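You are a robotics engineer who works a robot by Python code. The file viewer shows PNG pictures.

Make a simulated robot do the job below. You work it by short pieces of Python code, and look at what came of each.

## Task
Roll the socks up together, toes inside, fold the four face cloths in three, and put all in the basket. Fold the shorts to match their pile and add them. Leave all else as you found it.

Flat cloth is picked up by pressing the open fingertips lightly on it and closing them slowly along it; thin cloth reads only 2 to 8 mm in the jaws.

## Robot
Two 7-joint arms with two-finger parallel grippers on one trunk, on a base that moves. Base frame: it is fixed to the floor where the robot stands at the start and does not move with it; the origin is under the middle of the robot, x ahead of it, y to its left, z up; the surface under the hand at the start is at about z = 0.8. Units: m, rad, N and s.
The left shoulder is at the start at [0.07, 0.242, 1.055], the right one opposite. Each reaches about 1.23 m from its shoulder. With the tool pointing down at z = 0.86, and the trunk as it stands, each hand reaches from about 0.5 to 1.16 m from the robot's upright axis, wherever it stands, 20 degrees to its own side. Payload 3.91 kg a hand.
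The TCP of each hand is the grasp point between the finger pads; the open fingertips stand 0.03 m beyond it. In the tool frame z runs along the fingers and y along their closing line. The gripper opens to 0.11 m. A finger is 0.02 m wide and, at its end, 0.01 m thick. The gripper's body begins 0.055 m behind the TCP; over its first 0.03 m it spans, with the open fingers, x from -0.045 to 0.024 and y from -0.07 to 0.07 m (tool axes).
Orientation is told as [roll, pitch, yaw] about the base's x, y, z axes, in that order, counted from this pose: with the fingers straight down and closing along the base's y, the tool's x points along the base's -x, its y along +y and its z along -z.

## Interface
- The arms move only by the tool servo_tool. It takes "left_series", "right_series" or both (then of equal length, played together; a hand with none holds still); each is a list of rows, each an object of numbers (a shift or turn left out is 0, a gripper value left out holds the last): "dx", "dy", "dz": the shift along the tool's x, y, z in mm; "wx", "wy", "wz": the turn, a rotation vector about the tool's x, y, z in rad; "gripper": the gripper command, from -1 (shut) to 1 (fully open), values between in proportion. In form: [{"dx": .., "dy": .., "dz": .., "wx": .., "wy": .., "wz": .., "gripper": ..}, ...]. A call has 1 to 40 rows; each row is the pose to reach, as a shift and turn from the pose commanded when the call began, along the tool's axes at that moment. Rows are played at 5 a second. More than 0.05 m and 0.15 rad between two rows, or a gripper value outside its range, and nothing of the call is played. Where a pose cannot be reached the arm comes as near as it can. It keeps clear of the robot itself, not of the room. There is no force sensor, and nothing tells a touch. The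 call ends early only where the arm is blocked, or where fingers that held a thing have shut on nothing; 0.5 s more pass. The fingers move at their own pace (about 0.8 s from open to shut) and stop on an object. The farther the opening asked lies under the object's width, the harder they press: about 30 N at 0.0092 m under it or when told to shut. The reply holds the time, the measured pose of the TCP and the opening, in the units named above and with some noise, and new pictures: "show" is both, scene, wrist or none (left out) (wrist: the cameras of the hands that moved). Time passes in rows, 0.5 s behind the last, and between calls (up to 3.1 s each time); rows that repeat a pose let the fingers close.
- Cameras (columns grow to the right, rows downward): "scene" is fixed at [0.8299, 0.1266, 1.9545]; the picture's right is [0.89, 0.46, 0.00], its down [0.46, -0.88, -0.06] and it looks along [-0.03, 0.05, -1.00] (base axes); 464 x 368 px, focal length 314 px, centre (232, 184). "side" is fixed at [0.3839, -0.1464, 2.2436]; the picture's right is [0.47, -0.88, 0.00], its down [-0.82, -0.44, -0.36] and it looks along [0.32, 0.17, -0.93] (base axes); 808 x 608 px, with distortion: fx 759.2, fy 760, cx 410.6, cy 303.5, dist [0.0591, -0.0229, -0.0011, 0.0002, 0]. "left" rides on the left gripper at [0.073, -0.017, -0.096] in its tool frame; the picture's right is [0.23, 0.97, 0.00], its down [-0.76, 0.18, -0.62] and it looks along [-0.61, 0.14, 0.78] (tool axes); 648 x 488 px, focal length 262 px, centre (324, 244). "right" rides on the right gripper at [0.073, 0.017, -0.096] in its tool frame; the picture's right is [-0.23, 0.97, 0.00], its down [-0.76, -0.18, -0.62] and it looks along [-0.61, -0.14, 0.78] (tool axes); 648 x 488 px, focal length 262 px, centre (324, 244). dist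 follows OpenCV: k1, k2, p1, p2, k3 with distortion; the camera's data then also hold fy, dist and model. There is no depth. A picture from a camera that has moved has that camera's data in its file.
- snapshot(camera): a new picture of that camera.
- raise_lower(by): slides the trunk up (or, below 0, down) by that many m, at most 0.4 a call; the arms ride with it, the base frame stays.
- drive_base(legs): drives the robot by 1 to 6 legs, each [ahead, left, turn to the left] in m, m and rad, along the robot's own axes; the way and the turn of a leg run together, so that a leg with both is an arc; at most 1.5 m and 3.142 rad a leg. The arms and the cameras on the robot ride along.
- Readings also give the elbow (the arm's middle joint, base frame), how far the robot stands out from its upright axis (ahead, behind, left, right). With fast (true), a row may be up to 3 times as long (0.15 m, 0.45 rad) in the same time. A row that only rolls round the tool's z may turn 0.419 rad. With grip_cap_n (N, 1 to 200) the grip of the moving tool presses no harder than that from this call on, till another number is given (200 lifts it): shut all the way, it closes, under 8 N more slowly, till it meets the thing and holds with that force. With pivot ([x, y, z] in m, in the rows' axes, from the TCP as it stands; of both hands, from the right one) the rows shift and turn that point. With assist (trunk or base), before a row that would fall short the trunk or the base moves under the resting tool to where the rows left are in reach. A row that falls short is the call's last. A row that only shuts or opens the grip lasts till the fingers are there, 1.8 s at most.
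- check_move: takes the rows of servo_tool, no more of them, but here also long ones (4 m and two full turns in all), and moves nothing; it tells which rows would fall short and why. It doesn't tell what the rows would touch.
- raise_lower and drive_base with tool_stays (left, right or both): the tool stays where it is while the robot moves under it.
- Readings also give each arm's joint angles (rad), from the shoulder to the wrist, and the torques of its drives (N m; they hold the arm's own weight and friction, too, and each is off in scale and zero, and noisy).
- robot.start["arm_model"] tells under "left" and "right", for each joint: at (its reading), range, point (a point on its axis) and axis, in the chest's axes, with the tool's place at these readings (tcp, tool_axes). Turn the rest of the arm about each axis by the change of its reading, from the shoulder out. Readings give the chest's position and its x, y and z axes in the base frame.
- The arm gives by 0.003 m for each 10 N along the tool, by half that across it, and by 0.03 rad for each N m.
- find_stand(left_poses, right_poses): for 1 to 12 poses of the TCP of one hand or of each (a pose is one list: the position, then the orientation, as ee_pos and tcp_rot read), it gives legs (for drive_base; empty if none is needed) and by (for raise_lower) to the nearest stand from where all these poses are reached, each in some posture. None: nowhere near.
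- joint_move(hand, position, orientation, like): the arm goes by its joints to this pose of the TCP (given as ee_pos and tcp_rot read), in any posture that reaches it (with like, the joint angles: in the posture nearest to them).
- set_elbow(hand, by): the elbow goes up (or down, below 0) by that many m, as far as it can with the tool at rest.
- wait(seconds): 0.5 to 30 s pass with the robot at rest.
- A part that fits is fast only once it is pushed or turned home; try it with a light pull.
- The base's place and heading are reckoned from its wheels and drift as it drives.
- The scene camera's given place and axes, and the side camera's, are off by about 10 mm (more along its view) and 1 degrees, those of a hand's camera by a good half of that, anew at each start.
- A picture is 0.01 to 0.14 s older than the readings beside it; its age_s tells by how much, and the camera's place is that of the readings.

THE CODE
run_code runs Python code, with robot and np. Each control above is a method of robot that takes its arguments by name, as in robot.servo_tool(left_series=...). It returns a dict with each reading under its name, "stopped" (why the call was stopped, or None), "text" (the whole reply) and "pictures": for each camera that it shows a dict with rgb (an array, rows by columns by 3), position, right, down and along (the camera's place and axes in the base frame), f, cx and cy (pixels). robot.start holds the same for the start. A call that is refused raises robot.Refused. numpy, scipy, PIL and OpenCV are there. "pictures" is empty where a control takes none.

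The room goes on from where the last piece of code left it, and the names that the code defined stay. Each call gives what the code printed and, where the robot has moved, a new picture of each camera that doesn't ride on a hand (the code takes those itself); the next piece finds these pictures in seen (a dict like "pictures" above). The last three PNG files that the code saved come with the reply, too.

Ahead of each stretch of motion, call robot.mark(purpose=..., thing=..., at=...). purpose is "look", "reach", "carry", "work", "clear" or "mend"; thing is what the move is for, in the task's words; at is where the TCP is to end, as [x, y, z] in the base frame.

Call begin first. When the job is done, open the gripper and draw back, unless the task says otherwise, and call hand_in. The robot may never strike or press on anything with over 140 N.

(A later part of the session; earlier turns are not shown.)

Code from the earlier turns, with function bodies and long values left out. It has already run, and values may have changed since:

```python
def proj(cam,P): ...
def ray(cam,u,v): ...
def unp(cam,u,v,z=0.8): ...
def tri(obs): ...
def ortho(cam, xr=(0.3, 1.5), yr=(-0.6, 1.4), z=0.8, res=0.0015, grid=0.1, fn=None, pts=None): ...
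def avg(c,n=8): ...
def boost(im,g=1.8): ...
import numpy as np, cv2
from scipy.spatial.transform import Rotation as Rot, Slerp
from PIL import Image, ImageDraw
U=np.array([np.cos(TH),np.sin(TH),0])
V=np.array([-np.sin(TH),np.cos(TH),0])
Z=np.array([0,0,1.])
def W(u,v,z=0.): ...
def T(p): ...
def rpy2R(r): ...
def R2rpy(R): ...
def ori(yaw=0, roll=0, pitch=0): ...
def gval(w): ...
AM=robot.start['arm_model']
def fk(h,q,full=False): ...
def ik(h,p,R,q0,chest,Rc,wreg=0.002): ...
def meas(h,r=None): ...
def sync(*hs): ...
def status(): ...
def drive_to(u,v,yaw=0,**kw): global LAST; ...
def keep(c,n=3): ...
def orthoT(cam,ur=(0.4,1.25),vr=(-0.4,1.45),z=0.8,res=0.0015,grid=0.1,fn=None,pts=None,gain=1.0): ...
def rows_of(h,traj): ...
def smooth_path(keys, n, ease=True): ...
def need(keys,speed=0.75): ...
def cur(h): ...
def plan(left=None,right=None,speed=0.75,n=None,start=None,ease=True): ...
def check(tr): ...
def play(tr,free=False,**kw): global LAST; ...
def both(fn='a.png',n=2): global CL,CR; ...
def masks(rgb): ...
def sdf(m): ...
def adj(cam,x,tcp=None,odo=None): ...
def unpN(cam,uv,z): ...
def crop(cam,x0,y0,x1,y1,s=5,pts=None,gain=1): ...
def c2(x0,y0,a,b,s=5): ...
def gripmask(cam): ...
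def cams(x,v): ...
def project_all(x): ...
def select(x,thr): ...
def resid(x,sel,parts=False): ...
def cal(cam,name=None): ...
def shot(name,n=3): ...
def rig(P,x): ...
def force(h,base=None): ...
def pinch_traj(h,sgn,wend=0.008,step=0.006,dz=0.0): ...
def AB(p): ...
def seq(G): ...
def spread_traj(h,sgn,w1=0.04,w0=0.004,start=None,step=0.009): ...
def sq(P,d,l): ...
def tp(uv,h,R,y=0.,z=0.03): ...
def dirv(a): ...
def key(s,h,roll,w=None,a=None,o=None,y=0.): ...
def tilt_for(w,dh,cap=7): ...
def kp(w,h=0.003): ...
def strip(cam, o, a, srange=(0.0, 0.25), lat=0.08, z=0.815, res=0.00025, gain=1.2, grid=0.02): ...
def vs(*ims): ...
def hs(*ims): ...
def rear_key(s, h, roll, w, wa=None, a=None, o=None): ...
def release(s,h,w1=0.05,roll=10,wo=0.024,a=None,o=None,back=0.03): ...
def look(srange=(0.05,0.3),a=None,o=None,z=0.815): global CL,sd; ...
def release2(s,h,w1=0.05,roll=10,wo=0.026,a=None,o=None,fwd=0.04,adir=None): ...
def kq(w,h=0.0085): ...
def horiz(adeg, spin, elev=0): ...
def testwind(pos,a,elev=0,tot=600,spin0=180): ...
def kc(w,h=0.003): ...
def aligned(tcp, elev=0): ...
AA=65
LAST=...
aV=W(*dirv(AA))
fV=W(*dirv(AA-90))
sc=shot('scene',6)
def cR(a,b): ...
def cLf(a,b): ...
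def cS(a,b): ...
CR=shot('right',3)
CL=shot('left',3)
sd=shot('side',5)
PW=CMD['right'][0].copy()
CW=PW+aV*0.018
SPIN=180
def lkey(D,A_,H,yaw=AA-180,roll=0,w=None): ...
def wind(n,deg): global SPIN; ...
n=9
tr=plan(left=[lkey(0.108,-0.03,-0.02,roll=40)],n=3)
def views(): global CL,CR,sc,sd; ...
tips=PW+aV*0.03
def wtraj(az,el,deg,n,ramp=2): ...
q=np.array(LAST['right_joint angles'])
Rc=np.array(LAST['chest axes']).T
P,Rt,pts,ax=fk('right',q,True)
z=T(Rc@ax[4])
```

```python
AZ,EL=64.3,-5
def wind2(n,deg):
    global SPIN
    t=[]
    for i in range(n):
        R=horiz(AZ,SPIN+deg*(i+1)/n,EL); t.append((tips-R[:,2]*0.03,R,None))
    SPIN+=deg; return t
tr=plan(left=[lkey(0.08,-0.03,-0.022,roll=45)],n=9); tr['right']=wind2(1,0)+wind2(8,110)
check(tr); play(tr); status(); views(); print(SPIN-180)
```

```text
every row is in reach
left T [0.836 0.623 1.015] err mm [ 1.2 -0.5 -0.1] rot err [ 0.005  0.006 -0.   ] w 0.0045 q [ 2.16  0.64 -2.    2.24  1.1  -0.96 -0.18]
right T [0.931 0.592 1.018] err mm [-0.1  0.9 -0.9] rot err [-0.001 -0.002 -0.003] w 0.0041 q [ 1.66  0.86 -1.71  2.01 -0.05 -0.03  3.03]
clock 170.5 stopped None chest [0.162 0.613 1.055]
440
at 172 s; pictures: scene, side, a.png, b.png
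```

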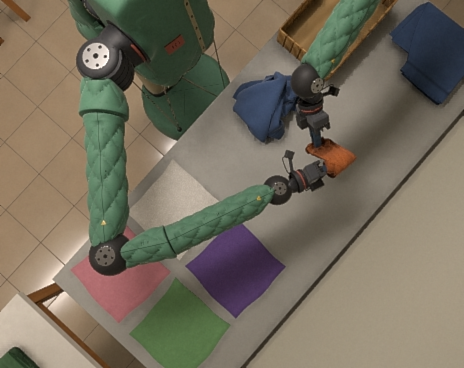

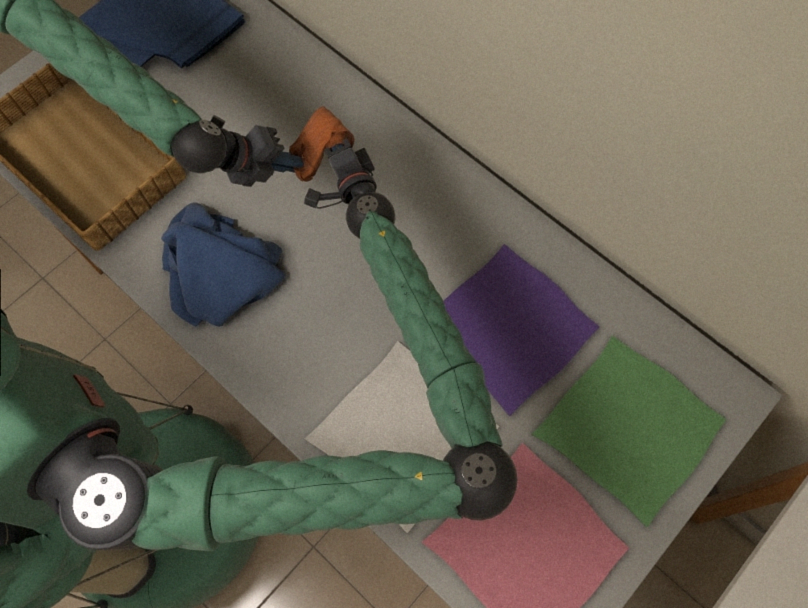

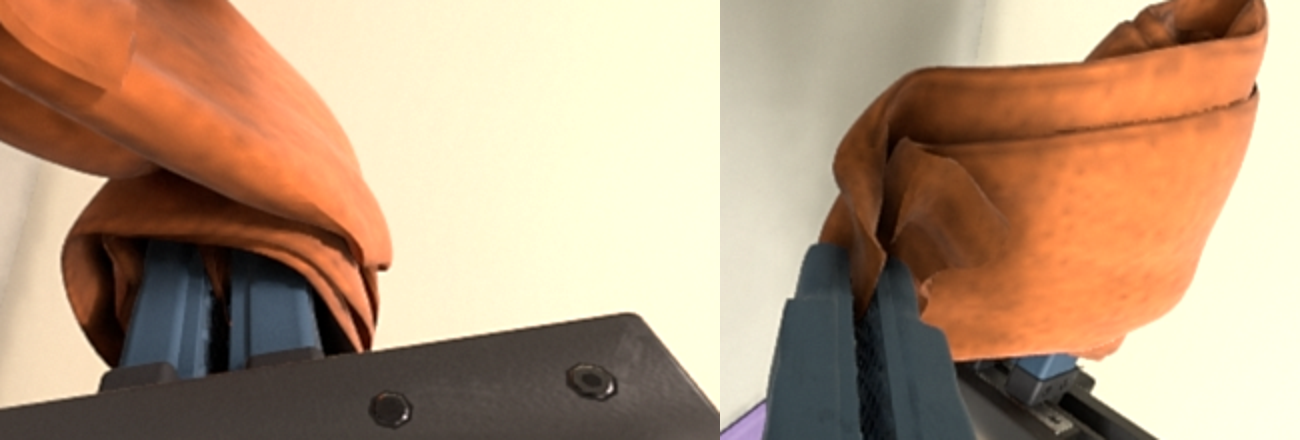

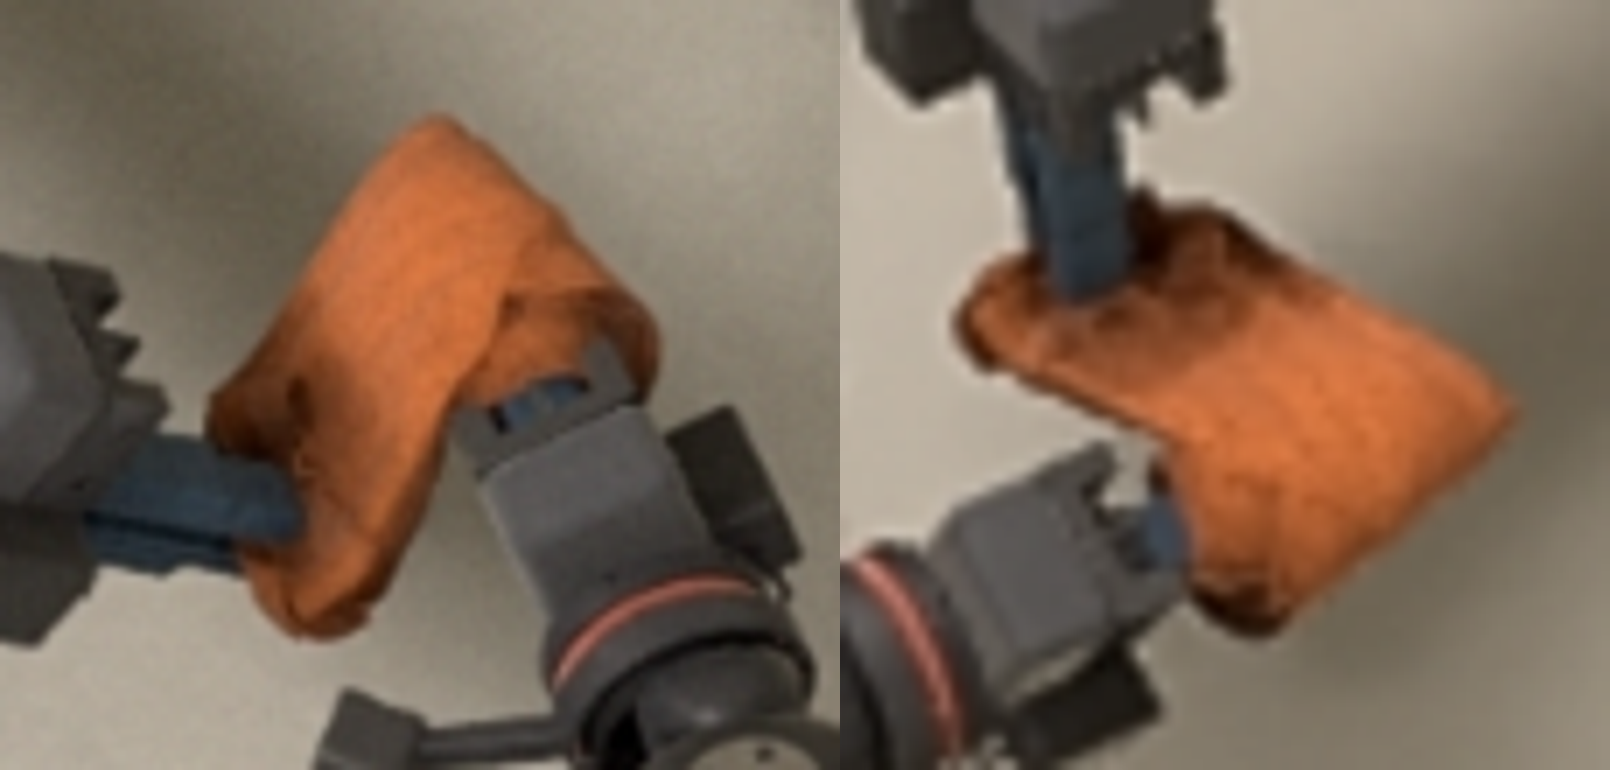

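```python
tr=plan(left=[lkey(0.05,-0.022,-0.006,roll=45)],n=7); tr['right']=wind2(7,100)
check(tr); play(tr); status(); views(); print(SPIN-180)
```

```text
every row is in reach
STOPPED clock: 174.6
left_ee_pos: [0.987, 0.3949, 1.033]
left_tcp_rot: [0.785, -0.002, -2.25]
left_gripper_width: 0.0045
left_joint angles: [2.164, 0.621, -1.983, 2.164, 1.147, -0.937, -0.241]
left_joint torques: [38.47, -7.12, 15.73, -7.25, 0.09, -0.34, 0.06]
left_elbow: [0.867, 0.963, 1.3]
right_ee_pos: [1.0453, 0.3535, 1.0234]
right_tcp_rot: [0.614, 1.45, -1.642]
right_gripper_width: 0.0041
right_joint angles: [1.077, 0.761, -0.967, 2.009, 1.4, -0.457, 3.011]
right_joint torques: [35.83, 6.16, 18.08, 7.02, -0.25, 1.74, 0.17]
right_elbow: [0.581, -0.123, 0.879]
left joints allow a turn about the tool's z of: [3.142, -3.491]
right joints allow a turn about the tool's z of: [0.0, -6.283]
trunk travel left (down, up): [-0.502, 0.438]
robot x, y, heading: [0.2939, 0.5597, -0.245]
stands out: [0.81, 0.27, 0.62, 0.69]
chest position: [0.3022, 0.5601, 1.0549]
chest axes: [[0.9705, -0.2409, -0.0077], [0.2409, 0.9706, -0.0019], [0.008, 0.0, 1.0]]
stopped in row 7 (right hand): the arm was blocked; the commanded pose is now the measured one
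left T [0.864 0.619 1.033] err mm [0. 0. 0.] rot err [0. 0. 0.] w 0.0045 q [ 2.16  0.62 -1.98  2.16  1.15 -0.94 -0.24]
right T [0.931 0.593 1.023] err mm [0. 0. 0.] rot err [0. 0. 0.] w 0.0041 q [ 1.08  0.76 -0.97  2.01  1.4  -0.46  3.01]
clock 174.6 stopped stopped in row 7 (right hand): the arm was blocked; the commanded pose is now the measured one chest [0.16  0.616 1.055]
540
at 175 s; pictures: scene, side, a.png, b.png
```

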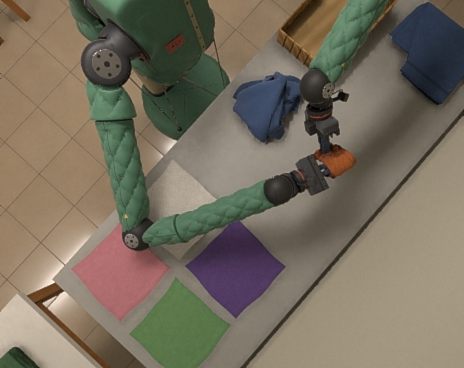

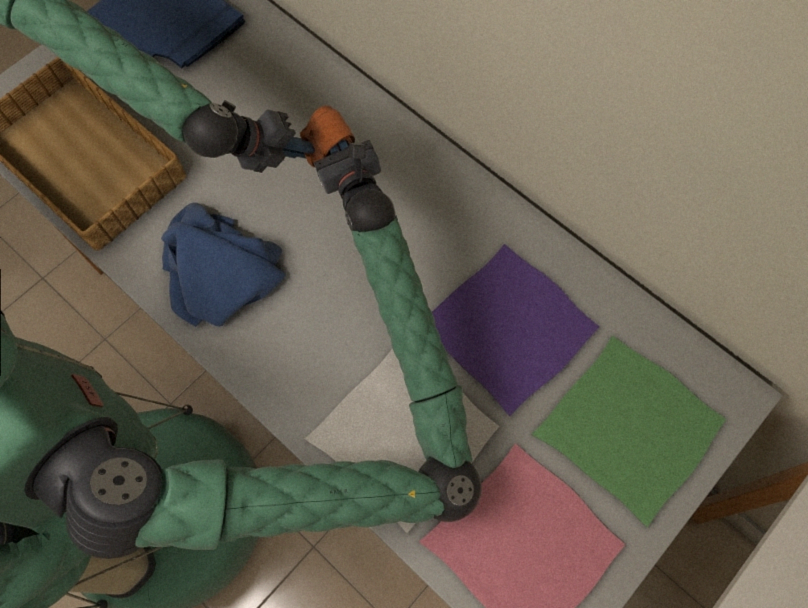

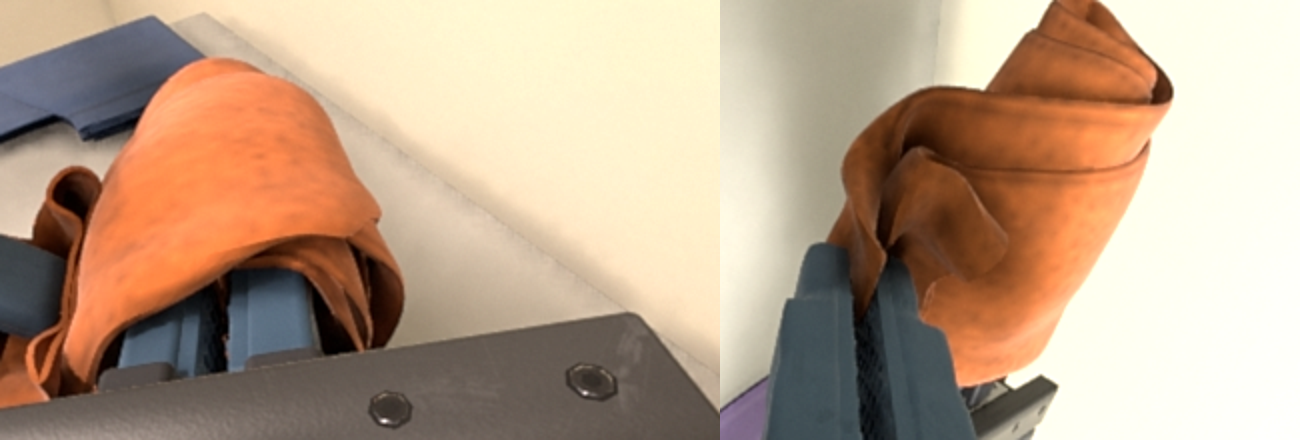

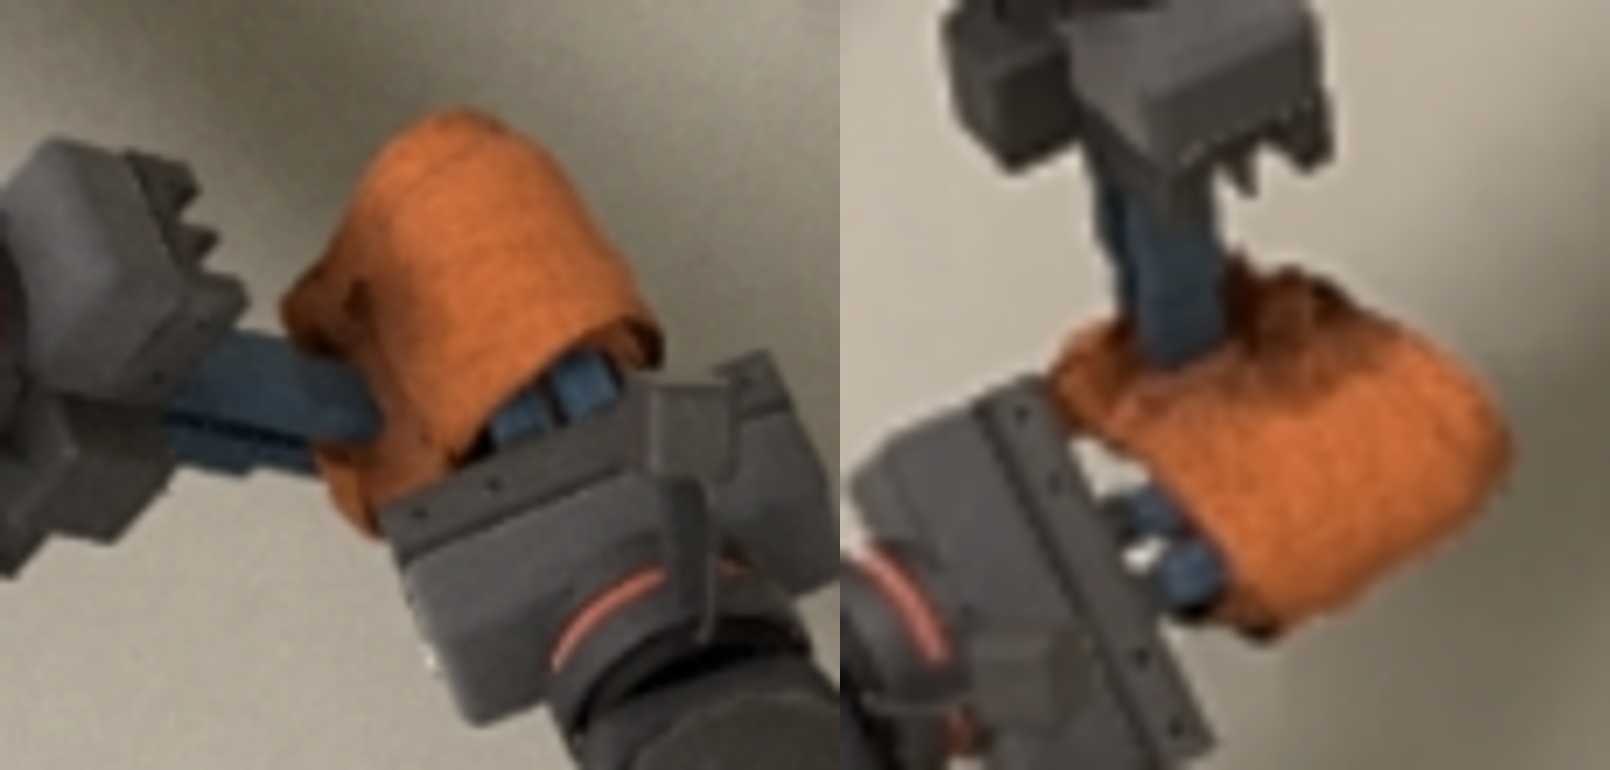

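```python
print(LAST['text'][:3000])
status()
import inspect
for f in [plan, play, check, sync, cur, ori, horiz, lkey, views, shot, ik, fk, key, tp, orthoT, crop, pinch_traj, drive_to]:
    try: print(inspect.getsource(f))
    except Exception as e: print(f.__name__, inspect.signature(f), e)
```

```text
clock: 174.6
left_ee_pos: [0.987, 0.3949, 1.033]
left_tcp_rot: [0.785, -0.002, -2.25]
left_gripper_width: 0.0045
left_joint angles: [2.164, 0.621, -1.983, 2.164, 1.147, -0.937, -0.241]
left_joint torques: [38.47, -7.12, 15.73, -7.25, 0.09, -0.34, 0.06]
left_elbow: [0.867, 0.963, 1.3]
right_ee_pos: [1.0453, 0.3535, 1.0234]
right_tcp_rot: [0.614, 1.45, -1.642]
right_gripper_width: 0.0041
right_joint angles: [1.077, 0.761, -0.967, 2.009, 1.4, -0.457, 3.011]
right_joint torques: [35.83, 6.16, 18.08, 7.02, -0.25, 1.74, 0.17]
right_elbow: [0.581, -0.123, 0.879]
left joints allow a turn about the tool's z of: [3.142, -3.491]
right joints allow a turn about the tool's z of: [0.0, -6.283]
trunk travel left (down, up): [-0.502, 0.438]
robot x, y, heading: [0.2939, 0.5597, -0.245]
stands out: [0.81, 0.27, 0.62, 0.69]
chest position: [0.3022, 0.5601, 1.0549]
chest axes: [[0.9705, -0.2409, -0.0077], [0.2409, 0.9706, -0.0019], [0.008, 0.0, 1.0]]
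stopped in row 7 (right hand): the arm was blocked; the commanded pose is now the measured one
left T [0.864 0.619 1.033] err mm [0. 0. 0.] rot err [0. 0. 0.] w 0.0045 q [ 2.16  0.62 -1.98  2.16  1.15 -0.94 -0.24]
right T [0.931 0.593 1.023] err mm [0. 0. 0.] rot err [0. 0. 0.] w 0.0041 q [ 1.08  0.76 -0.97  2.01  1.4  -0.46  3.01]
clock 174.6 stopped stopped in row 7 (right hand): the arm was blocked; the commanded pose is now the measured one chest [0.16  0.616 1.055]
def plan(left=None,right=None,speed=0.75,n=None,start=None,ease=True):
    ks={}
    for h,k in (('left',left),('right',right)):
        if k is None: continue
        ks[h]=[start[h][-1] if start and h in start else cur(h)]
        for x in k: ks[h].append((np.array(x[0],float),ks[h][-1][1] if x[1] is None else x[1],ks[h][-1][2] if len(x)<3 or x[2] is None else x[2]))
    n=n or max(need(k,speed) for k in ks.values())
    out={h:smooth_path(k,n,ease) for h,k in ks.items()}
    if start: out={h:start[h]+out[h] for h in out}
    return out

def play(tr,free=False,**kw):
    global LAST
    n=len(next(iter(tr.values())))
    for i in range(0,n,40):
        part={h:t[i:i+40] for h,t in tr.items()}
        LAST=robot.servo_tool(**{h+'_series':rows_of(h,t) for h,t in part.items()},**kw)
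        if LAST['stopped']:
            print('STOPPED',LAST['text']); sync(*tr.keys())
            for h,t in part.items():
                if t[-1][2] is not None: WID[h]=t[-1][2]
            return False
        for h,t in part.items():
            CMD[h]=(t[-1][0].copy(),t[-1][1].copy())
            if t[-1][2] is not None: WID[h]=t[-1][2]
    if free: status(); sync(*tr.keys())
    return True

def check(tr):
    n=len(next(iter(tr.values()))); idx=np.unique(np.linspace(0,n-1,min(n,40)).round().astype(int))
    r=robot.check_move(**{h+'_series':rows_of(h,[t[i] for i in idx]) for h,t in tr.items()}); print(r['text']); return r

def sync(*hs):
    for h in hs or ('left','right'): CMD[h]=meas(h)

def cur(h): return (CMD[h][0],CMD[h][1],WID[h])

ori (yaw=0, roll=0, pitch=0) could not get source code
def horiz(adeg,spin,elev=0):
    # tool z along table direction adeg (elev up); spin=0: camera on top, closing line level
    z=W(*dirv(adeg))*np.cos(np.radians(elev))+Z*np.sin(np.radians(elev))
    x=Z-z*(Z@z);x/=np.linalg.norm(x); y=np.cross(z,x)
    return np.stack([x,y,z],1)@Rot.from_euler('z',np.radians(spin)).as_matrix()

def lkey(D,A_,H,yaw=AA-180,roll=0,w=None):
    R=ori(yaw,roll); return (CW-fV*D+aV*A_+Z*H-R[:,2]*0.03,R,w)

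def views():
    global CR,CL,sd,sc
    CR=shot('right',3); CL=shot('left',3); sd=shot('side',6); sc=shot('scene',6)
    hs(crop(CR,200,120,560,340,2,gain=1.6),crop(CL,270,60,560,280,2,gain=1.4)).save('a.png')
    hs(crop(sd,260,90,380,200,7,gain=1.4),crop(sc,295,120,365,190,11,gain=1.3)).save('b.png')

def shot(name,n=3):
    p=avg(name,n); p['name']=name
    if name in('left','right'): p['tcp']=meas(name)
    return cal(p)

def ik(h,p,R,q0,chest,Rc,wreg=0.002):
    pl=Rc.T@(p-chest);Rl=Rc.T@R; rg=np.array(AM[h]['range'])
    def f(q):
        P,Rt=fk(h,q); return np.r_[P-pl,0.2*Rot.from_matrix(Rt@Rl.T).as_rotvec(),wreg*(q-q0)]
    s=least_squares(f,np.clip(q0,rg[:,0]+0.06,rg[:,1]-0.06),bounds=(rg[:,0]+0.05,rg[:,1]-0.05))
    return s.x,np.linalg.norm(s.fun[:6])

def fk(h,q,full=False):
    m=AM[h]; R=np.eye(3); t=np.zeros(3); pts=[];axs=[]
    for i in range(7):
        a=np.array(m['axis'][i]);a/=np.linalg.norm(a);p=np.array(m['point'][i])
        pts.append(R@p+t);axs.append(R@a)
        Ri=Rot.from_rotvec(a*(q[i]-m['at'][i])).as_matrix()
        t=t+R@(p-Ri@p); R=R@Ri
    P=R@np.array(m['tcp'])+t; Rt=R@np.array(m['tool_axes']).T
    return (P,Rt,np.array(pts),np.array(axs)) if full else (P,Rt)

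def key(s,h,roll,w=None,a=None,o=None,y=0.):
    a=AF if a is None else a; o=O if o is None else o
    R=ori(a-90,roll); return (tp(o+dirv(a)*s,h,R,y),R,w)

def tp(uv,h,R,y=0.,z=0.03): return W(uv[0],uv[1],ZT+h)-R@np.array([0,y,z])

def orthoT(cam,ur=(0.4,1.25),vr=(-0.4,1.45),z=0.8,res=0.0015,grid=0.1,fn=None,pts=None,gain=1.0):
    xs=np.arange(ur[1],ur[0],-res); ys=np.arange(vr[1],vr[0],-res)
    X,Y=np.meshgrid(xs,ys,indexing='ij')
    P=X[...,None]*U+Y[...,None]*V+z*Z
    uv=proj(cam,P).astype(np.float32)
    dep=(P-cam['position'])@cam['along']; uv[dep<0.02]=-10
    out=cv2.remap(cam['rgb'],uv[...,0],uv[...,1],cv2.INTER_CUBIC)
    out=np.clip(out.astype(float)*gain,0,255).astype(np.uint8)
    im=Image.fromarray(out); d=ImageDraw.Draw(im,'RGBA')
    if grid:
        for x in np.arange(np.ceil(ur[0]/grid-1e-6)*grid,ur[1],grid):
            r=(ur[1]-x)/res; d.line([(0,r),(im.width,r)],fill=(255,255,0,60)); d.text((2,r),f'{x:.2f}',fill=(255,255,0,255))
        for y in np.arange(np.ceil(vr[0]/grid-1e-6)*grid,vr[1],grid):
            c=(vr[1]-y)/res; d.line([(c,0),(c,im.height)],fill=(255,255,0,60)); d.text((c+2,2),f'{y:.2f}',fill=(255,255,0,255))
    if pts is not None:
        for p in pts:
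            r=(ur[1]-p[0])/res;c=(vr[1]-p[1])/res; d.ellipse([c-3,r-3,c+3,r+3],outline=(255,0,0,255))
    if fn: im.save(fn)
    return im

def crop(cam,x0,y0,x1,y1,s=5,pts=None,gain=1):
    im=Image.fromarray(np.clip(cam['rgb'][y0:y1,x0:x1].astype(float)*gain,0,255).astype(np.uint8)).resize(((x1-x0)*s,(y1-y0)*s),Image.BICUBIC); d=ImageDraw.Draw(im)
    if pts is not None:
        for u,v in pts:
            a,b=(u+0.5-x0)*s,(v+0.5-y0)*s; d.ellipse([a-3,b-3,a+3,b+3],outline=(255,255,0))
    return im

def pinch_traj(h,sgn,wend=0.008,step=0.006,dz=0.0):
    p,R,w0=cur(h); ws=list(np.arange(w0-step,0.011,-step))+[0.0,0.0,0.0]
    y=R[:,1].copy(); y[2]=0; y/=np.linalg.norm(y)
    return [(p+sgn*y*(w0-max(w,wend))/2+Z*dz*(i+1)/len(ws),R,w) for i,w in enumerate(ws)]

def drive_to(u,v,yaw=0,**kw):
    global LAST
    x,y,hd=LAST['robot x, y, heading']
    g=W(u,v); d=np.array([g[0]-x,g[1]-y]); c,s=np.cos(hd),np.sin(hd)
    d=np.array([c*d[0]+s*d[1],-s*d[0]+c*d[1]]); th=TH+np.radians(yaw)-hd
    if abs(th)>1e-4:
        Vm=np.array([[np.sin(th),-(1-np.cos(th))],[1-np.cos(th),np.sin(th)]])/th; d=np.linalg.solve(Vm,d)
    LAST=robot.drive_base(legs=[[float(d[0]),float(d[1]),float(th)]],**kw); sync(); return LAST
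at 175 s; pictures: none, as the robot has not moved
```

```python
views()
sd['rgb'].shape
Image.fromarray(sd['rgb']).save('c.png')
print(AM['right']['range'])
ch=np.array(LAST['chest position']); Rc=np.array(LAST['chest axes']).T
q=np.array(LAST['right_joint angles']); p,R=meas('right')
# null-space walk
def nullwalk(h,q,p,R,ch,Rc,sg,steps=30,ds=0.06):
    out=[]
    pl=Rc.T@(p-ch);Rl=Rc.T@R
    for i in range(steps):
        P,Rt,pts,axs=fk(h,q,True)
        J=np.r_[np.cross(axs,P-pts).T,axs.T]
        nv=np.linalg.svd(J)[2][-1]
        if i==0: nv=nv*np.sign(nv[2])*sg
        else: nv=nv*np.sign(nv@pv)
        pv=nv; q=q+nv*ds
        for _ in range(3):
            P,Rt,pts,axs=fk(h,q,True); J=np.r_[np.cross(axs,P-pts).T,axs.T]
            q=q+np.linalg.pinv(J)@np.r_[pl-P,Rot.from_matrix(Rl@Rt.T).as_rotvec()]
        P,Rt,pts,axs=fk(h,q,True)
        out.append((q.copy(),ch+Rc@pts[3]))
    return out
for sg in (1,-1):
    for qq,e in nullwalk('right',q,p,R,ch,Rc,sg)[::3]: print(sg,qq.round(2),T(e).round(3))
```

```text
[[-1.15192, 2.96706], [-0.40143, 2.56563], [-2.56563, 2.56563], [0.03491, 2.51327], [-2.86234, 2.86234], [-2.00713, 2.00713], [-3.00197, 3.00197]]
1 [ 1.05  0.74 -0.93  1.99  1.42 -0.48  2.97] [0.594 0.029 0.865]
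1 [ 0.96  0.69 -0.82  1.99  1.39 -0.57  2.94] [0.592 0.05  0.828]
1 [ 0.89  0.62 -0.71  1.99  1.36 -0.66  2.91] [0.589 0.075 0.792]
1 [ 0.82  0.55 -0.6   1.99  1.33 -0.76  2.88] [0.586 0.107 0.756]
1 [ 0.76  0.47 -0.5   1.99  1.3  -0.86  2.84] [0.582 0.143 0.723]
1 [ 0.71  0.38 -0.41  1.99  1.26 -0.96  2.8 ] [0.578 0.185 0.694]
1 [ 0.67  0.28 -0.32  1.99  1.22 -1.07  2.76] [0.574 0.231 0.67 ]
1 [ 0.64  0.18 -0.24  1.99  1.18 -1.17  2.72] [0.57  0.281 0.651]
1 [ 0.62  0.08 -0.16  1.99  1.13 -1.27  2.67] [0.565 0.333 0.639]
1 [ 0.61 -0.02 -0.08  1.99  1.08 -1.37  2.61] [0.561 0.386 0.634]
-1 [ 1.11  0.77 -1.01  1.99  1.43 -0.43  2.99] [0.596 0.018 0.89 ]
-1 [ 1.2   0.8  -1.13  1.99  1.46 -0.35  3.02] [0.597 0.005 0.926]
-1 [ 1.3   0.83 -1.26  1.99  1.47 -0.27  3.04] [ 0.599 -0.004  0.962]
-1 [ 1.4   0.85 -1.38  1.99  1.49 -0.2   3.07] [ 0.6   -0.01   0.997]
-1 [ 1.5   0.86 -1.51  1.99  1.5  -0.12  3.11] [ 0.601 -0.013  1.031]
-1 [ 1.59  0.86 -1.62  1.99  1.47 -0.06  3.17] [ 0.602 -0.013  1.063]
-1 [ 1.64  0.85 -1.68  1.99  1.37 -0.03  3.29] [ 0.602 -0.012  1.078]
-1 [ 1.65  0.85 -1.7   1.99  1.25 -0.02  3.42] [ 0.602 -0.012  1.083]
-1 [ 1.66  0.85 -1.71  1.99  1.13 -0.01  3.54] [ 0.602 -0.011  1.085]
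-1 [ 1.66  0.85 -1.71  1.99  1.   -0.01  3.67] [ 0.602 -0.011  1.087]
at 175 s; pictures: a.png, b.png, c.png
```

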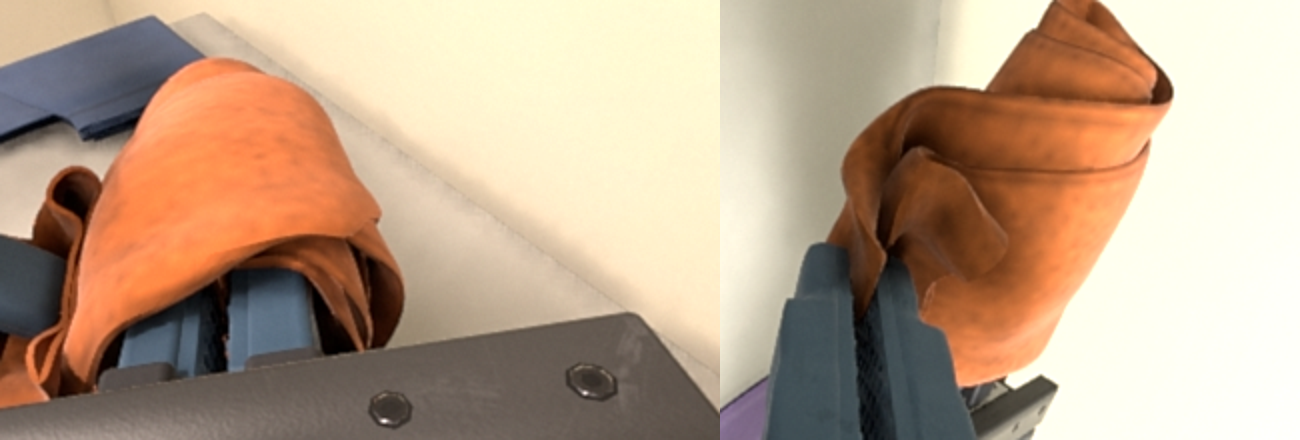

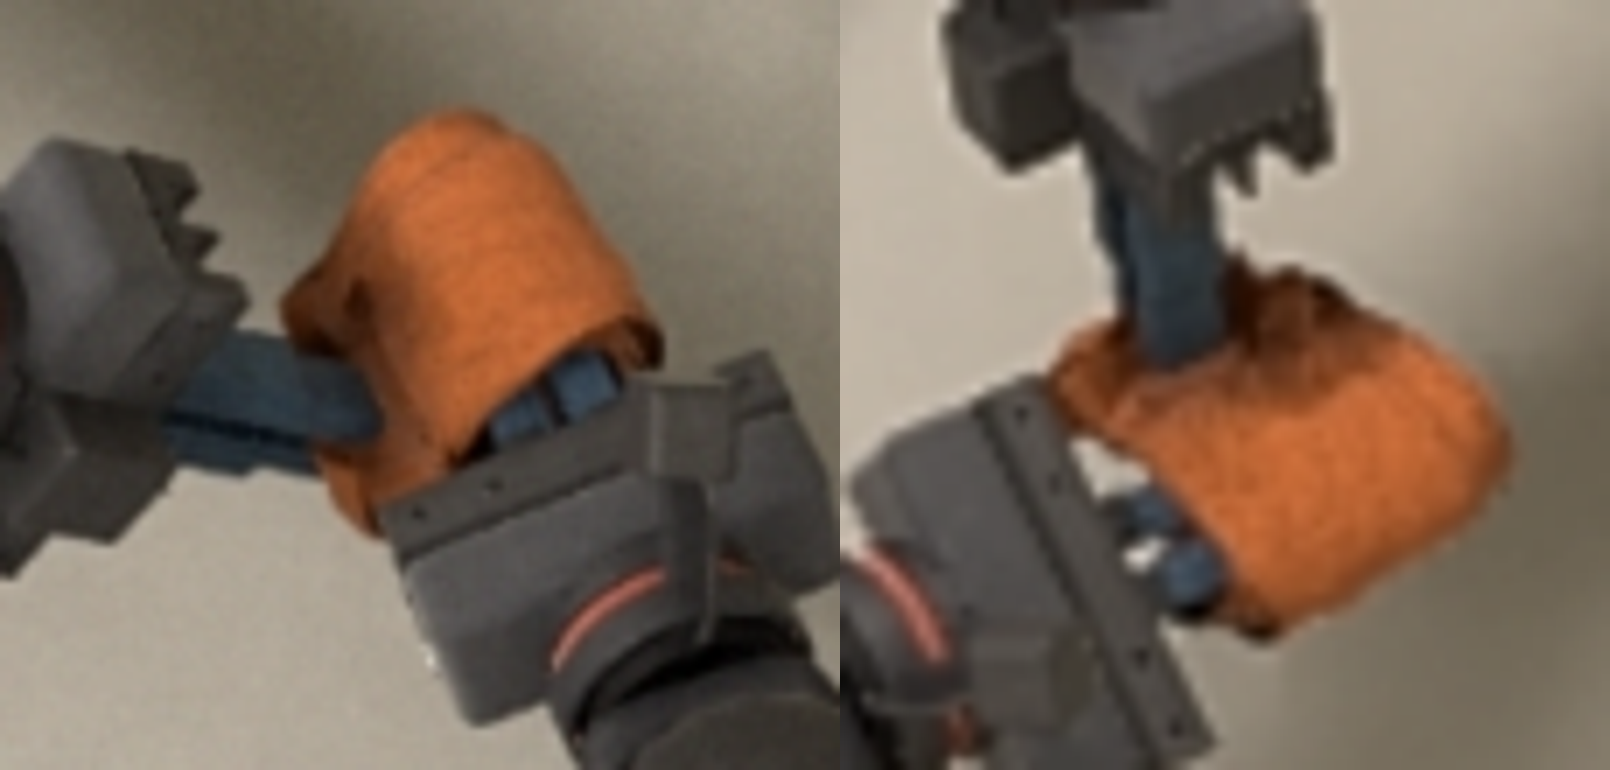

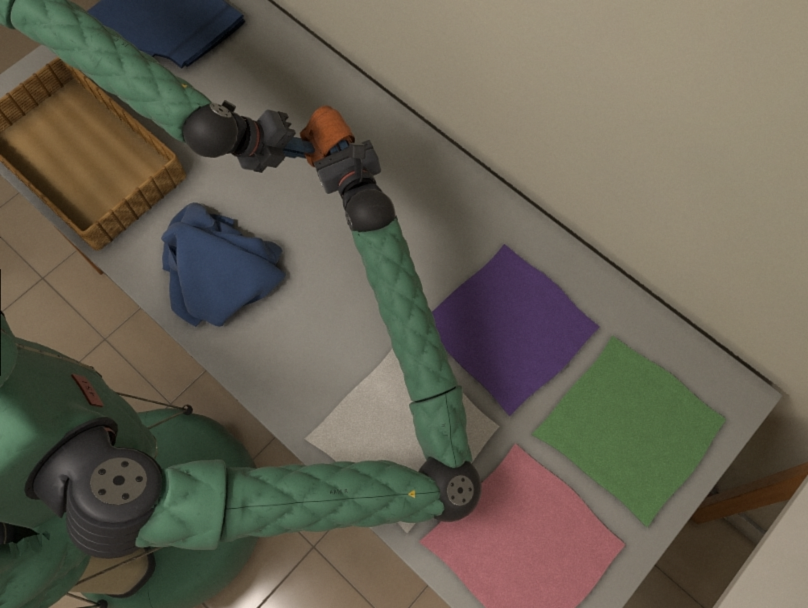

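```python
p,R,w=cur('right')
robot.mark(purpose='mend',thing='socks',at=p.tolist())
tr={'right':[(p+Z*0.0,R@Rot.from_euler('z',a).as_matrix(),None) for a in (-0.1,-0.25,-0.35)]}
r=check(tr)
play(tr); status(); print(LAST['right_elbow'])
LAST=robot.set_elbow(hand='right',by=0.12); print(LAST['text'][-300:]); status(); print(LAST['right_elbow'],LAST['right_joint torques'])
views()
Image.fromarray(sd['rgb']).save('c.png')
```

```text
every row is in reach
left T [0.865 0.617 1.033] err mm [ 0.2 -1.9 -0.3] rot err [0.005 0.003 0.002] w 0.0044 q [ 2.17  0.62 -1.98  2.17  1.15 -0.94 -0.24]
right T [0.931 0.59  1.024] err mm [ 0.5 -2.9  1.1] rot err [ 0.008  0.001 -0.002] w 0.0041 q [ 1.1   0.77 -0.99  2.01  1.4  -0.44  2.68]
clock 176.2 stopped None chest [0.162 0.613 1.055]
[0.58, -0.127, 0.888]
.22]
right_elbow: [0.576, -0.159, 1.01]
trunk travel left (down, up): [-0.502, 0.438]
robot x, y, heading: [0.2939, 0.5595, -0.245]
stands out: [0.81, 0.27, 0.62, 0.71]
chest position: [0.3031, 0.5568, 1.0557]
chest axes: [[0.9705, -0.2409, -0.0092], [0.2409, 0.9705, 0.0007], [0.0088, -0.0029, 1.0]]
left T [0.864 0.617 1.033] err mm [ 0.1 -1.9 -0.4] rot err [ 0.003  0.001 -0.   ] w 0.0045 q [ 2.17  0.62 -1.98  2.17  1.15 -0.94 -0.24]
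right T [0.932 0.589 1.024] err mm [ 0.9 -3.9  1.1] rot err [ 0.008  0.001 -0.002] w 0.0041 q [ 1.43  0.86 -1.42  2.01  1.43 -0.17  2.8 ]
clock 177.7 stopped None chest [0.162 0.613 1.056]
[0.576, -0.159, 1.01] [43.65, 2.54, 19.51, 3.61, -0.22, 1.06, -0.22]
at 178 s; pictures: scene, side, a.png, b.png, c.png
```

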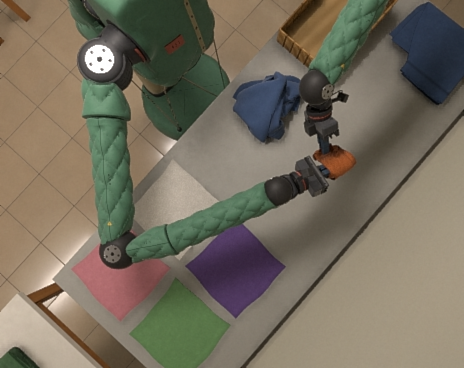

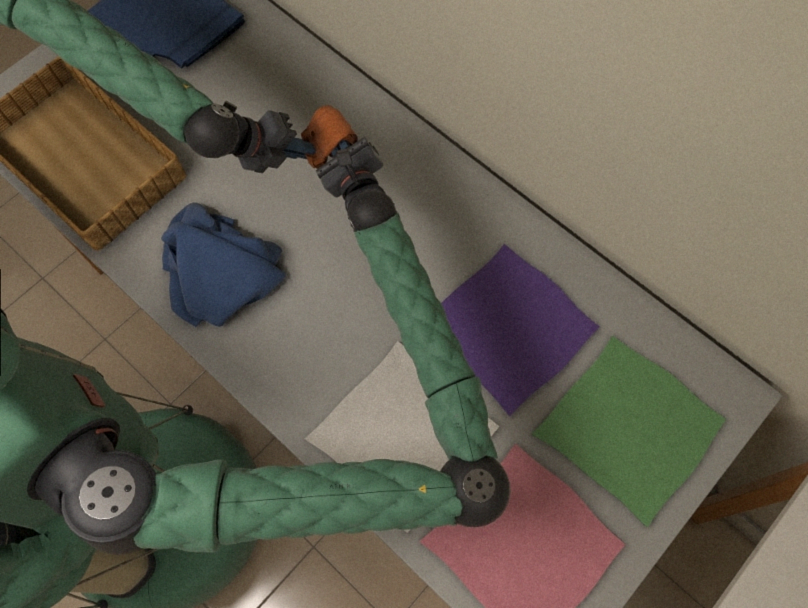

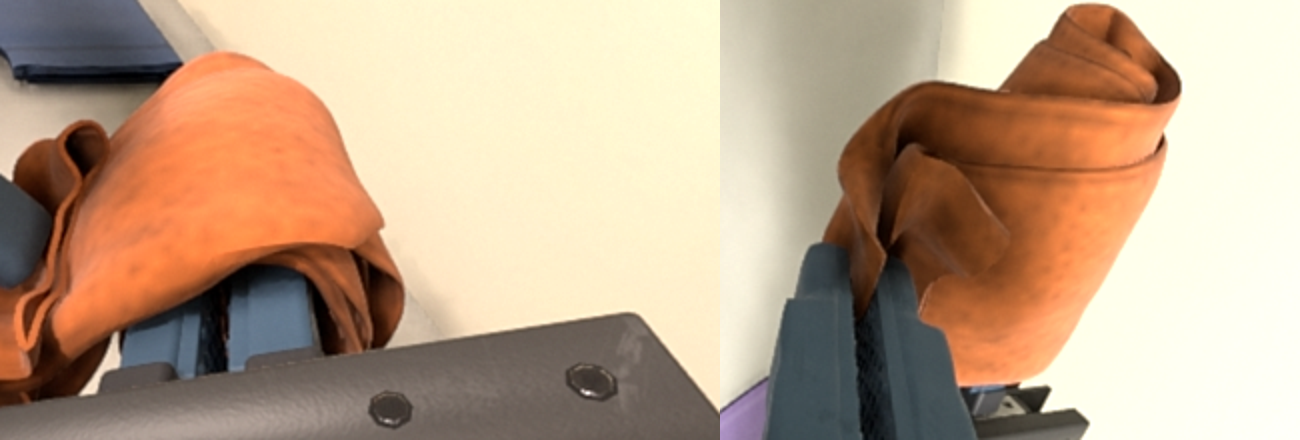

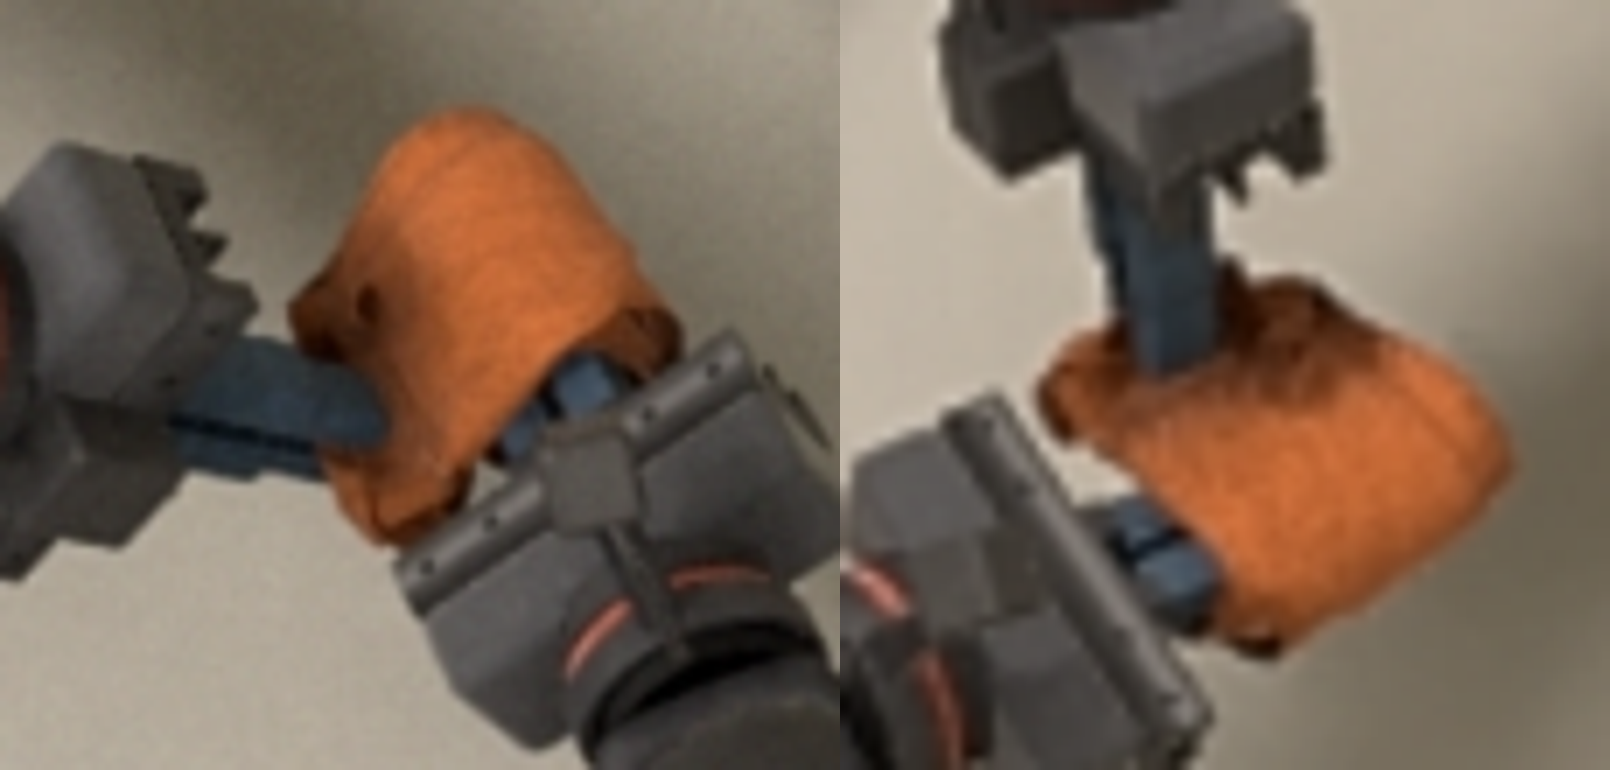

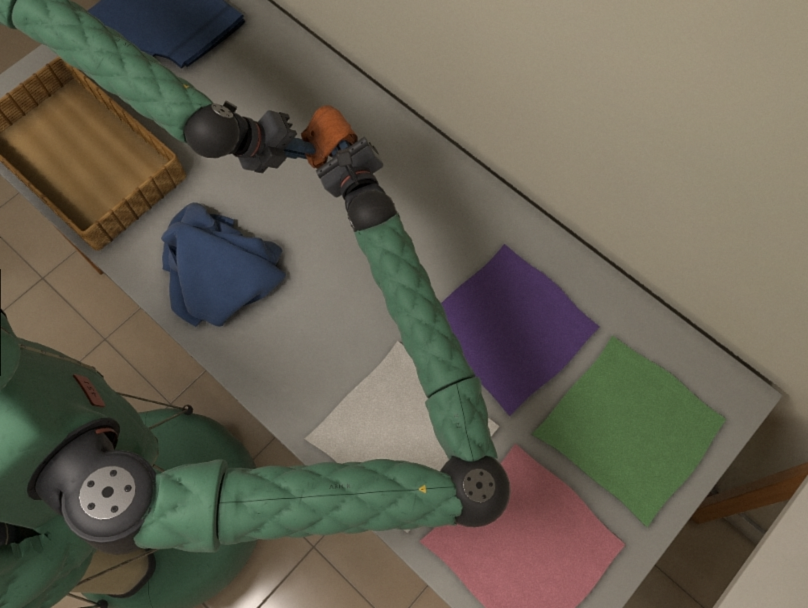

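```python
sync('right'); sync('left')
p,R,w=cur('left')
print(T(CW),T(tips) if np.ndim(tips)==1 else tips, aV@U,aV@V)
pr,Rr,_=cur('right'); TIP=pr+Rr[:,2]*0.03
def SP(P): d=np.array(P)-TIP; return np.array([-d@fV,d@aV,d@Z])
print('left tips in spindle frame (rear,along,up)',SP(p+R[:,2]*0.03))
def lk(D,A_,H,roll,w=None,yaw=AA-180,pitch=0):
    R=ori(yaw,roll,pitch); return (TIP-fV*D+aV*A_+Z*H-R[:,2]*0.03,R,w)
d0=SP(p+R[:,2]*0.03)
k=[(p,R,0.025),lk(d0[0]+0.02,d0[1],d0[2]+0.025,40,0.035),lk(0.065,0.012,0.055,45,0.07)]
tr={'left':[(p,R,0.022)]}
tr=plan(left=k[1:],n=7,start=tr)
check(tr)
robot.mark(purpose='reach',thing='socks',at=k[-1][0].tolist())
play(tr); status(); views()
```

```text
[0.939 0.607 1.016] [0.944 0.618 1.016] 0.4226182617406995 0.9063077870366499
left tips in spindle frame (rear,along,up) [ 0.052 -0.033 -0.01 ]
every row is in reach
left T [0.871 0.662 1.098] err mm [-0.7 -0.9 -0.2] rot err [ 0.     0.    -0.002] w 0.0703 q [ 2.24  0.72 -1.96  2.14  1.31 -0.94 -0.41]
right T [0.932 0.589 1.025] err mm [0.  0.2 0.2] rot err [-0.001  0.001 -0.   ] w 0.0041 q [ 1.43  0.86 -1.41  2.01  1.43 -0.18  2.8 ]
clock 180.9 stopped None chest [0.161 0.613 1.056]
at 181 s; pictures: scene, side, a.png, b.png
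```

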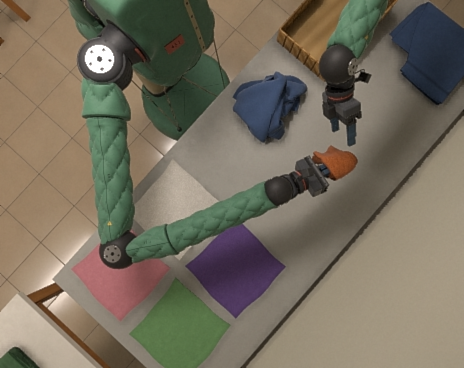

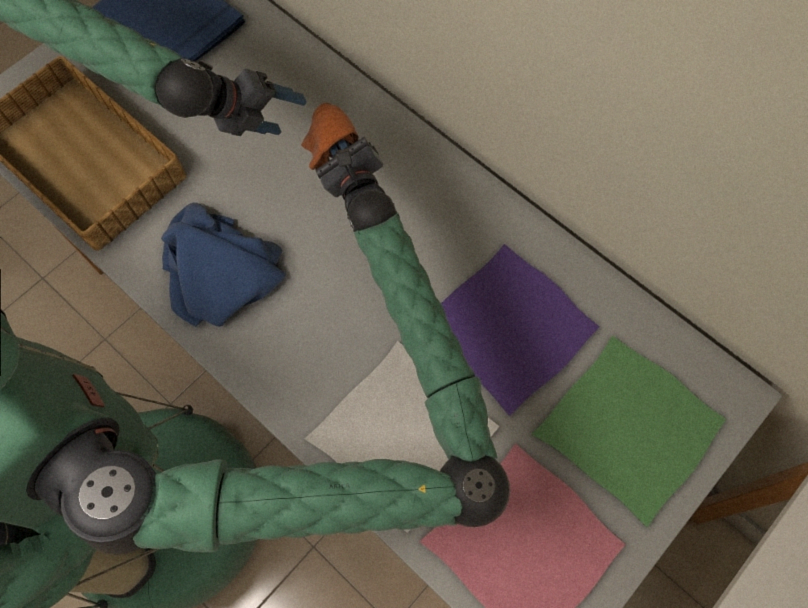

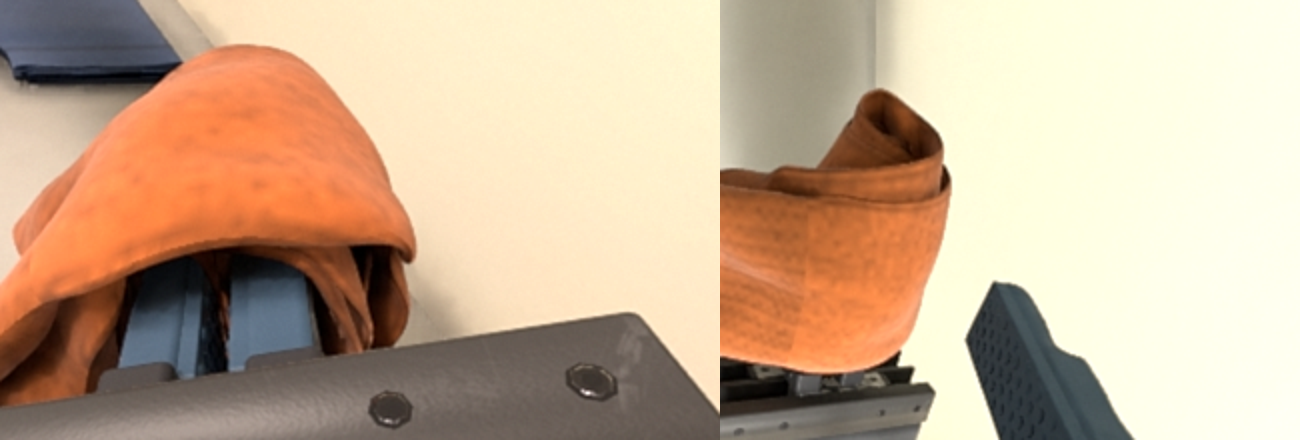

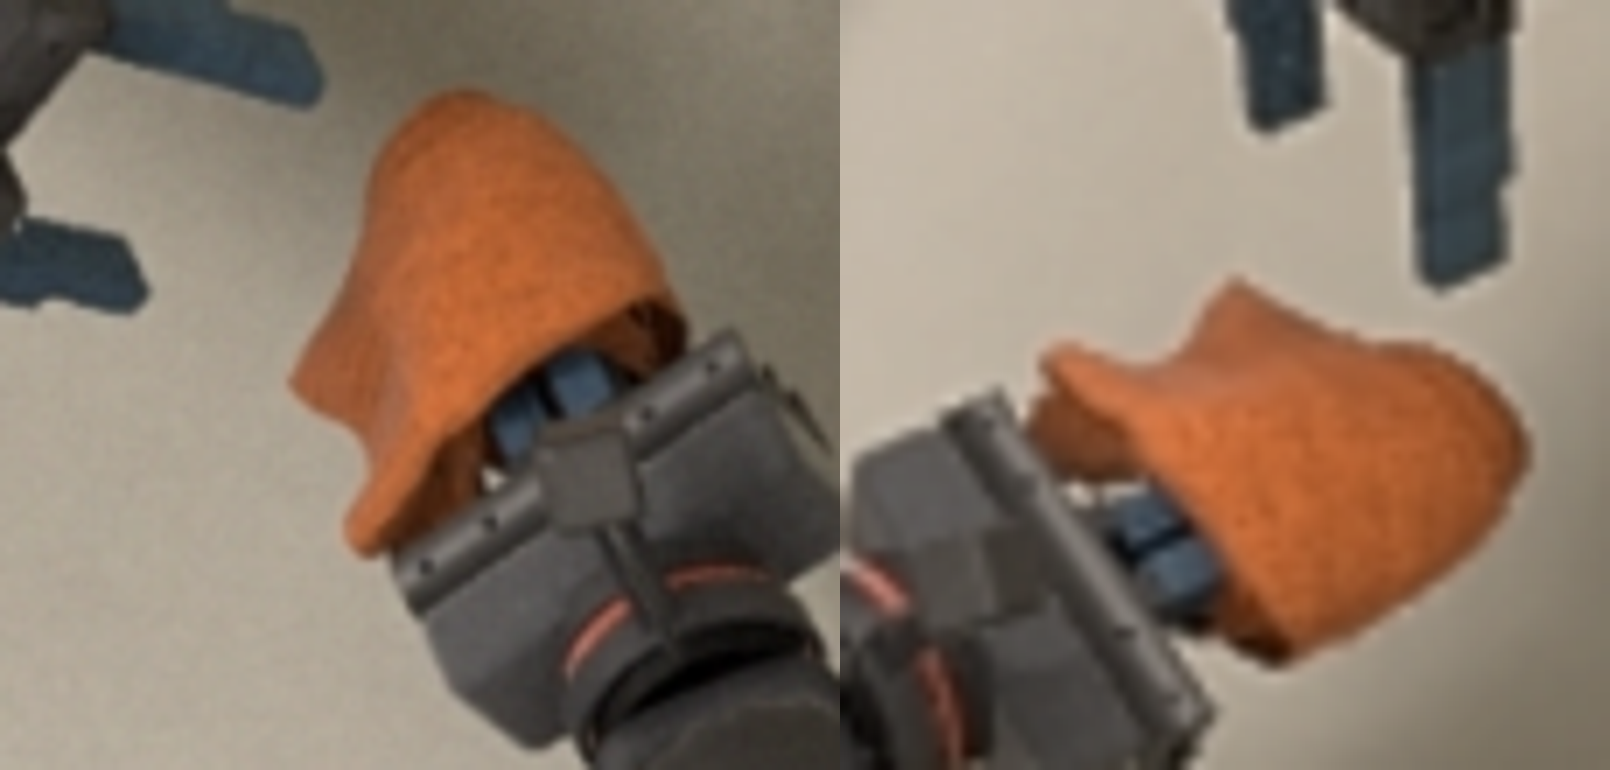

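```python
def guide(cam,box,s,gain=1.3,rad=0.025,As=(-0.06,-0.03,0,0.02,0.04)):
    x0,y0,x1,y1=box
    im=crop(cam,x0,y0,x1,y1,s,gain=gain); d=ImageDraw.Draw(im)
    for A_ in As:
        th=np.linspace(0,2*np.pi,40); P=TIP+aV*A_+rad*(np.cos(th)[:,None]*Z+np.sin(th)[:,None]*fV)
        uv=(proj(cam,P)+0.5-[x0,y0])*s
        d.line([tuple(x) for x in uv],fill=(0,255,255) if A_==0 else (255,255,0)); c=(proj(cam,TIP+aV*A_)+0.5-[x0,y0])*s; d.text(tuple(c),f'{A_*1000:.0f}',fill=(0,255,0))
    return im
hs(crop(CL,140,60,480,300,3,gain=1.3),guide(CL,(270,60,480,300),3)).save('a.png')
hs(guide(sd,(280,90,380,190),8),guide(sc,(300,130,370,200),11)).save('b.png')
crop(CR,100,100,560,420,3,gain=1.4).save('c.png')
```

```text
Traceback (most recent call last):
  File "code79", line 10, in <module>
    hs(guide(sd,(280,90,380,190),8),guide(sc,(300,130,370,200),11)).save('b.png')
    ~~^^^^^^^^^^^^^^^^^^^^^^^^^^^^^^^^^^^^^^^^^^^^^^^^^^^^^^^^^^^^^
  File "code31", line 15, in hs
    def hs(*ims): return Image.fromarray(np.hstack([np.array(i) for i in ims]))
                                         ~~~~~~~~~^^^^^^^^^^^^^^^^^^^^^^^^^^^^
ValueError: all the input array dimensions except for the concatenation axis must match exactly, but along dimension 0, the array at index 0 has size 800 and the array at index 1 has size 770
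at 181 s; pictures: a.png
```

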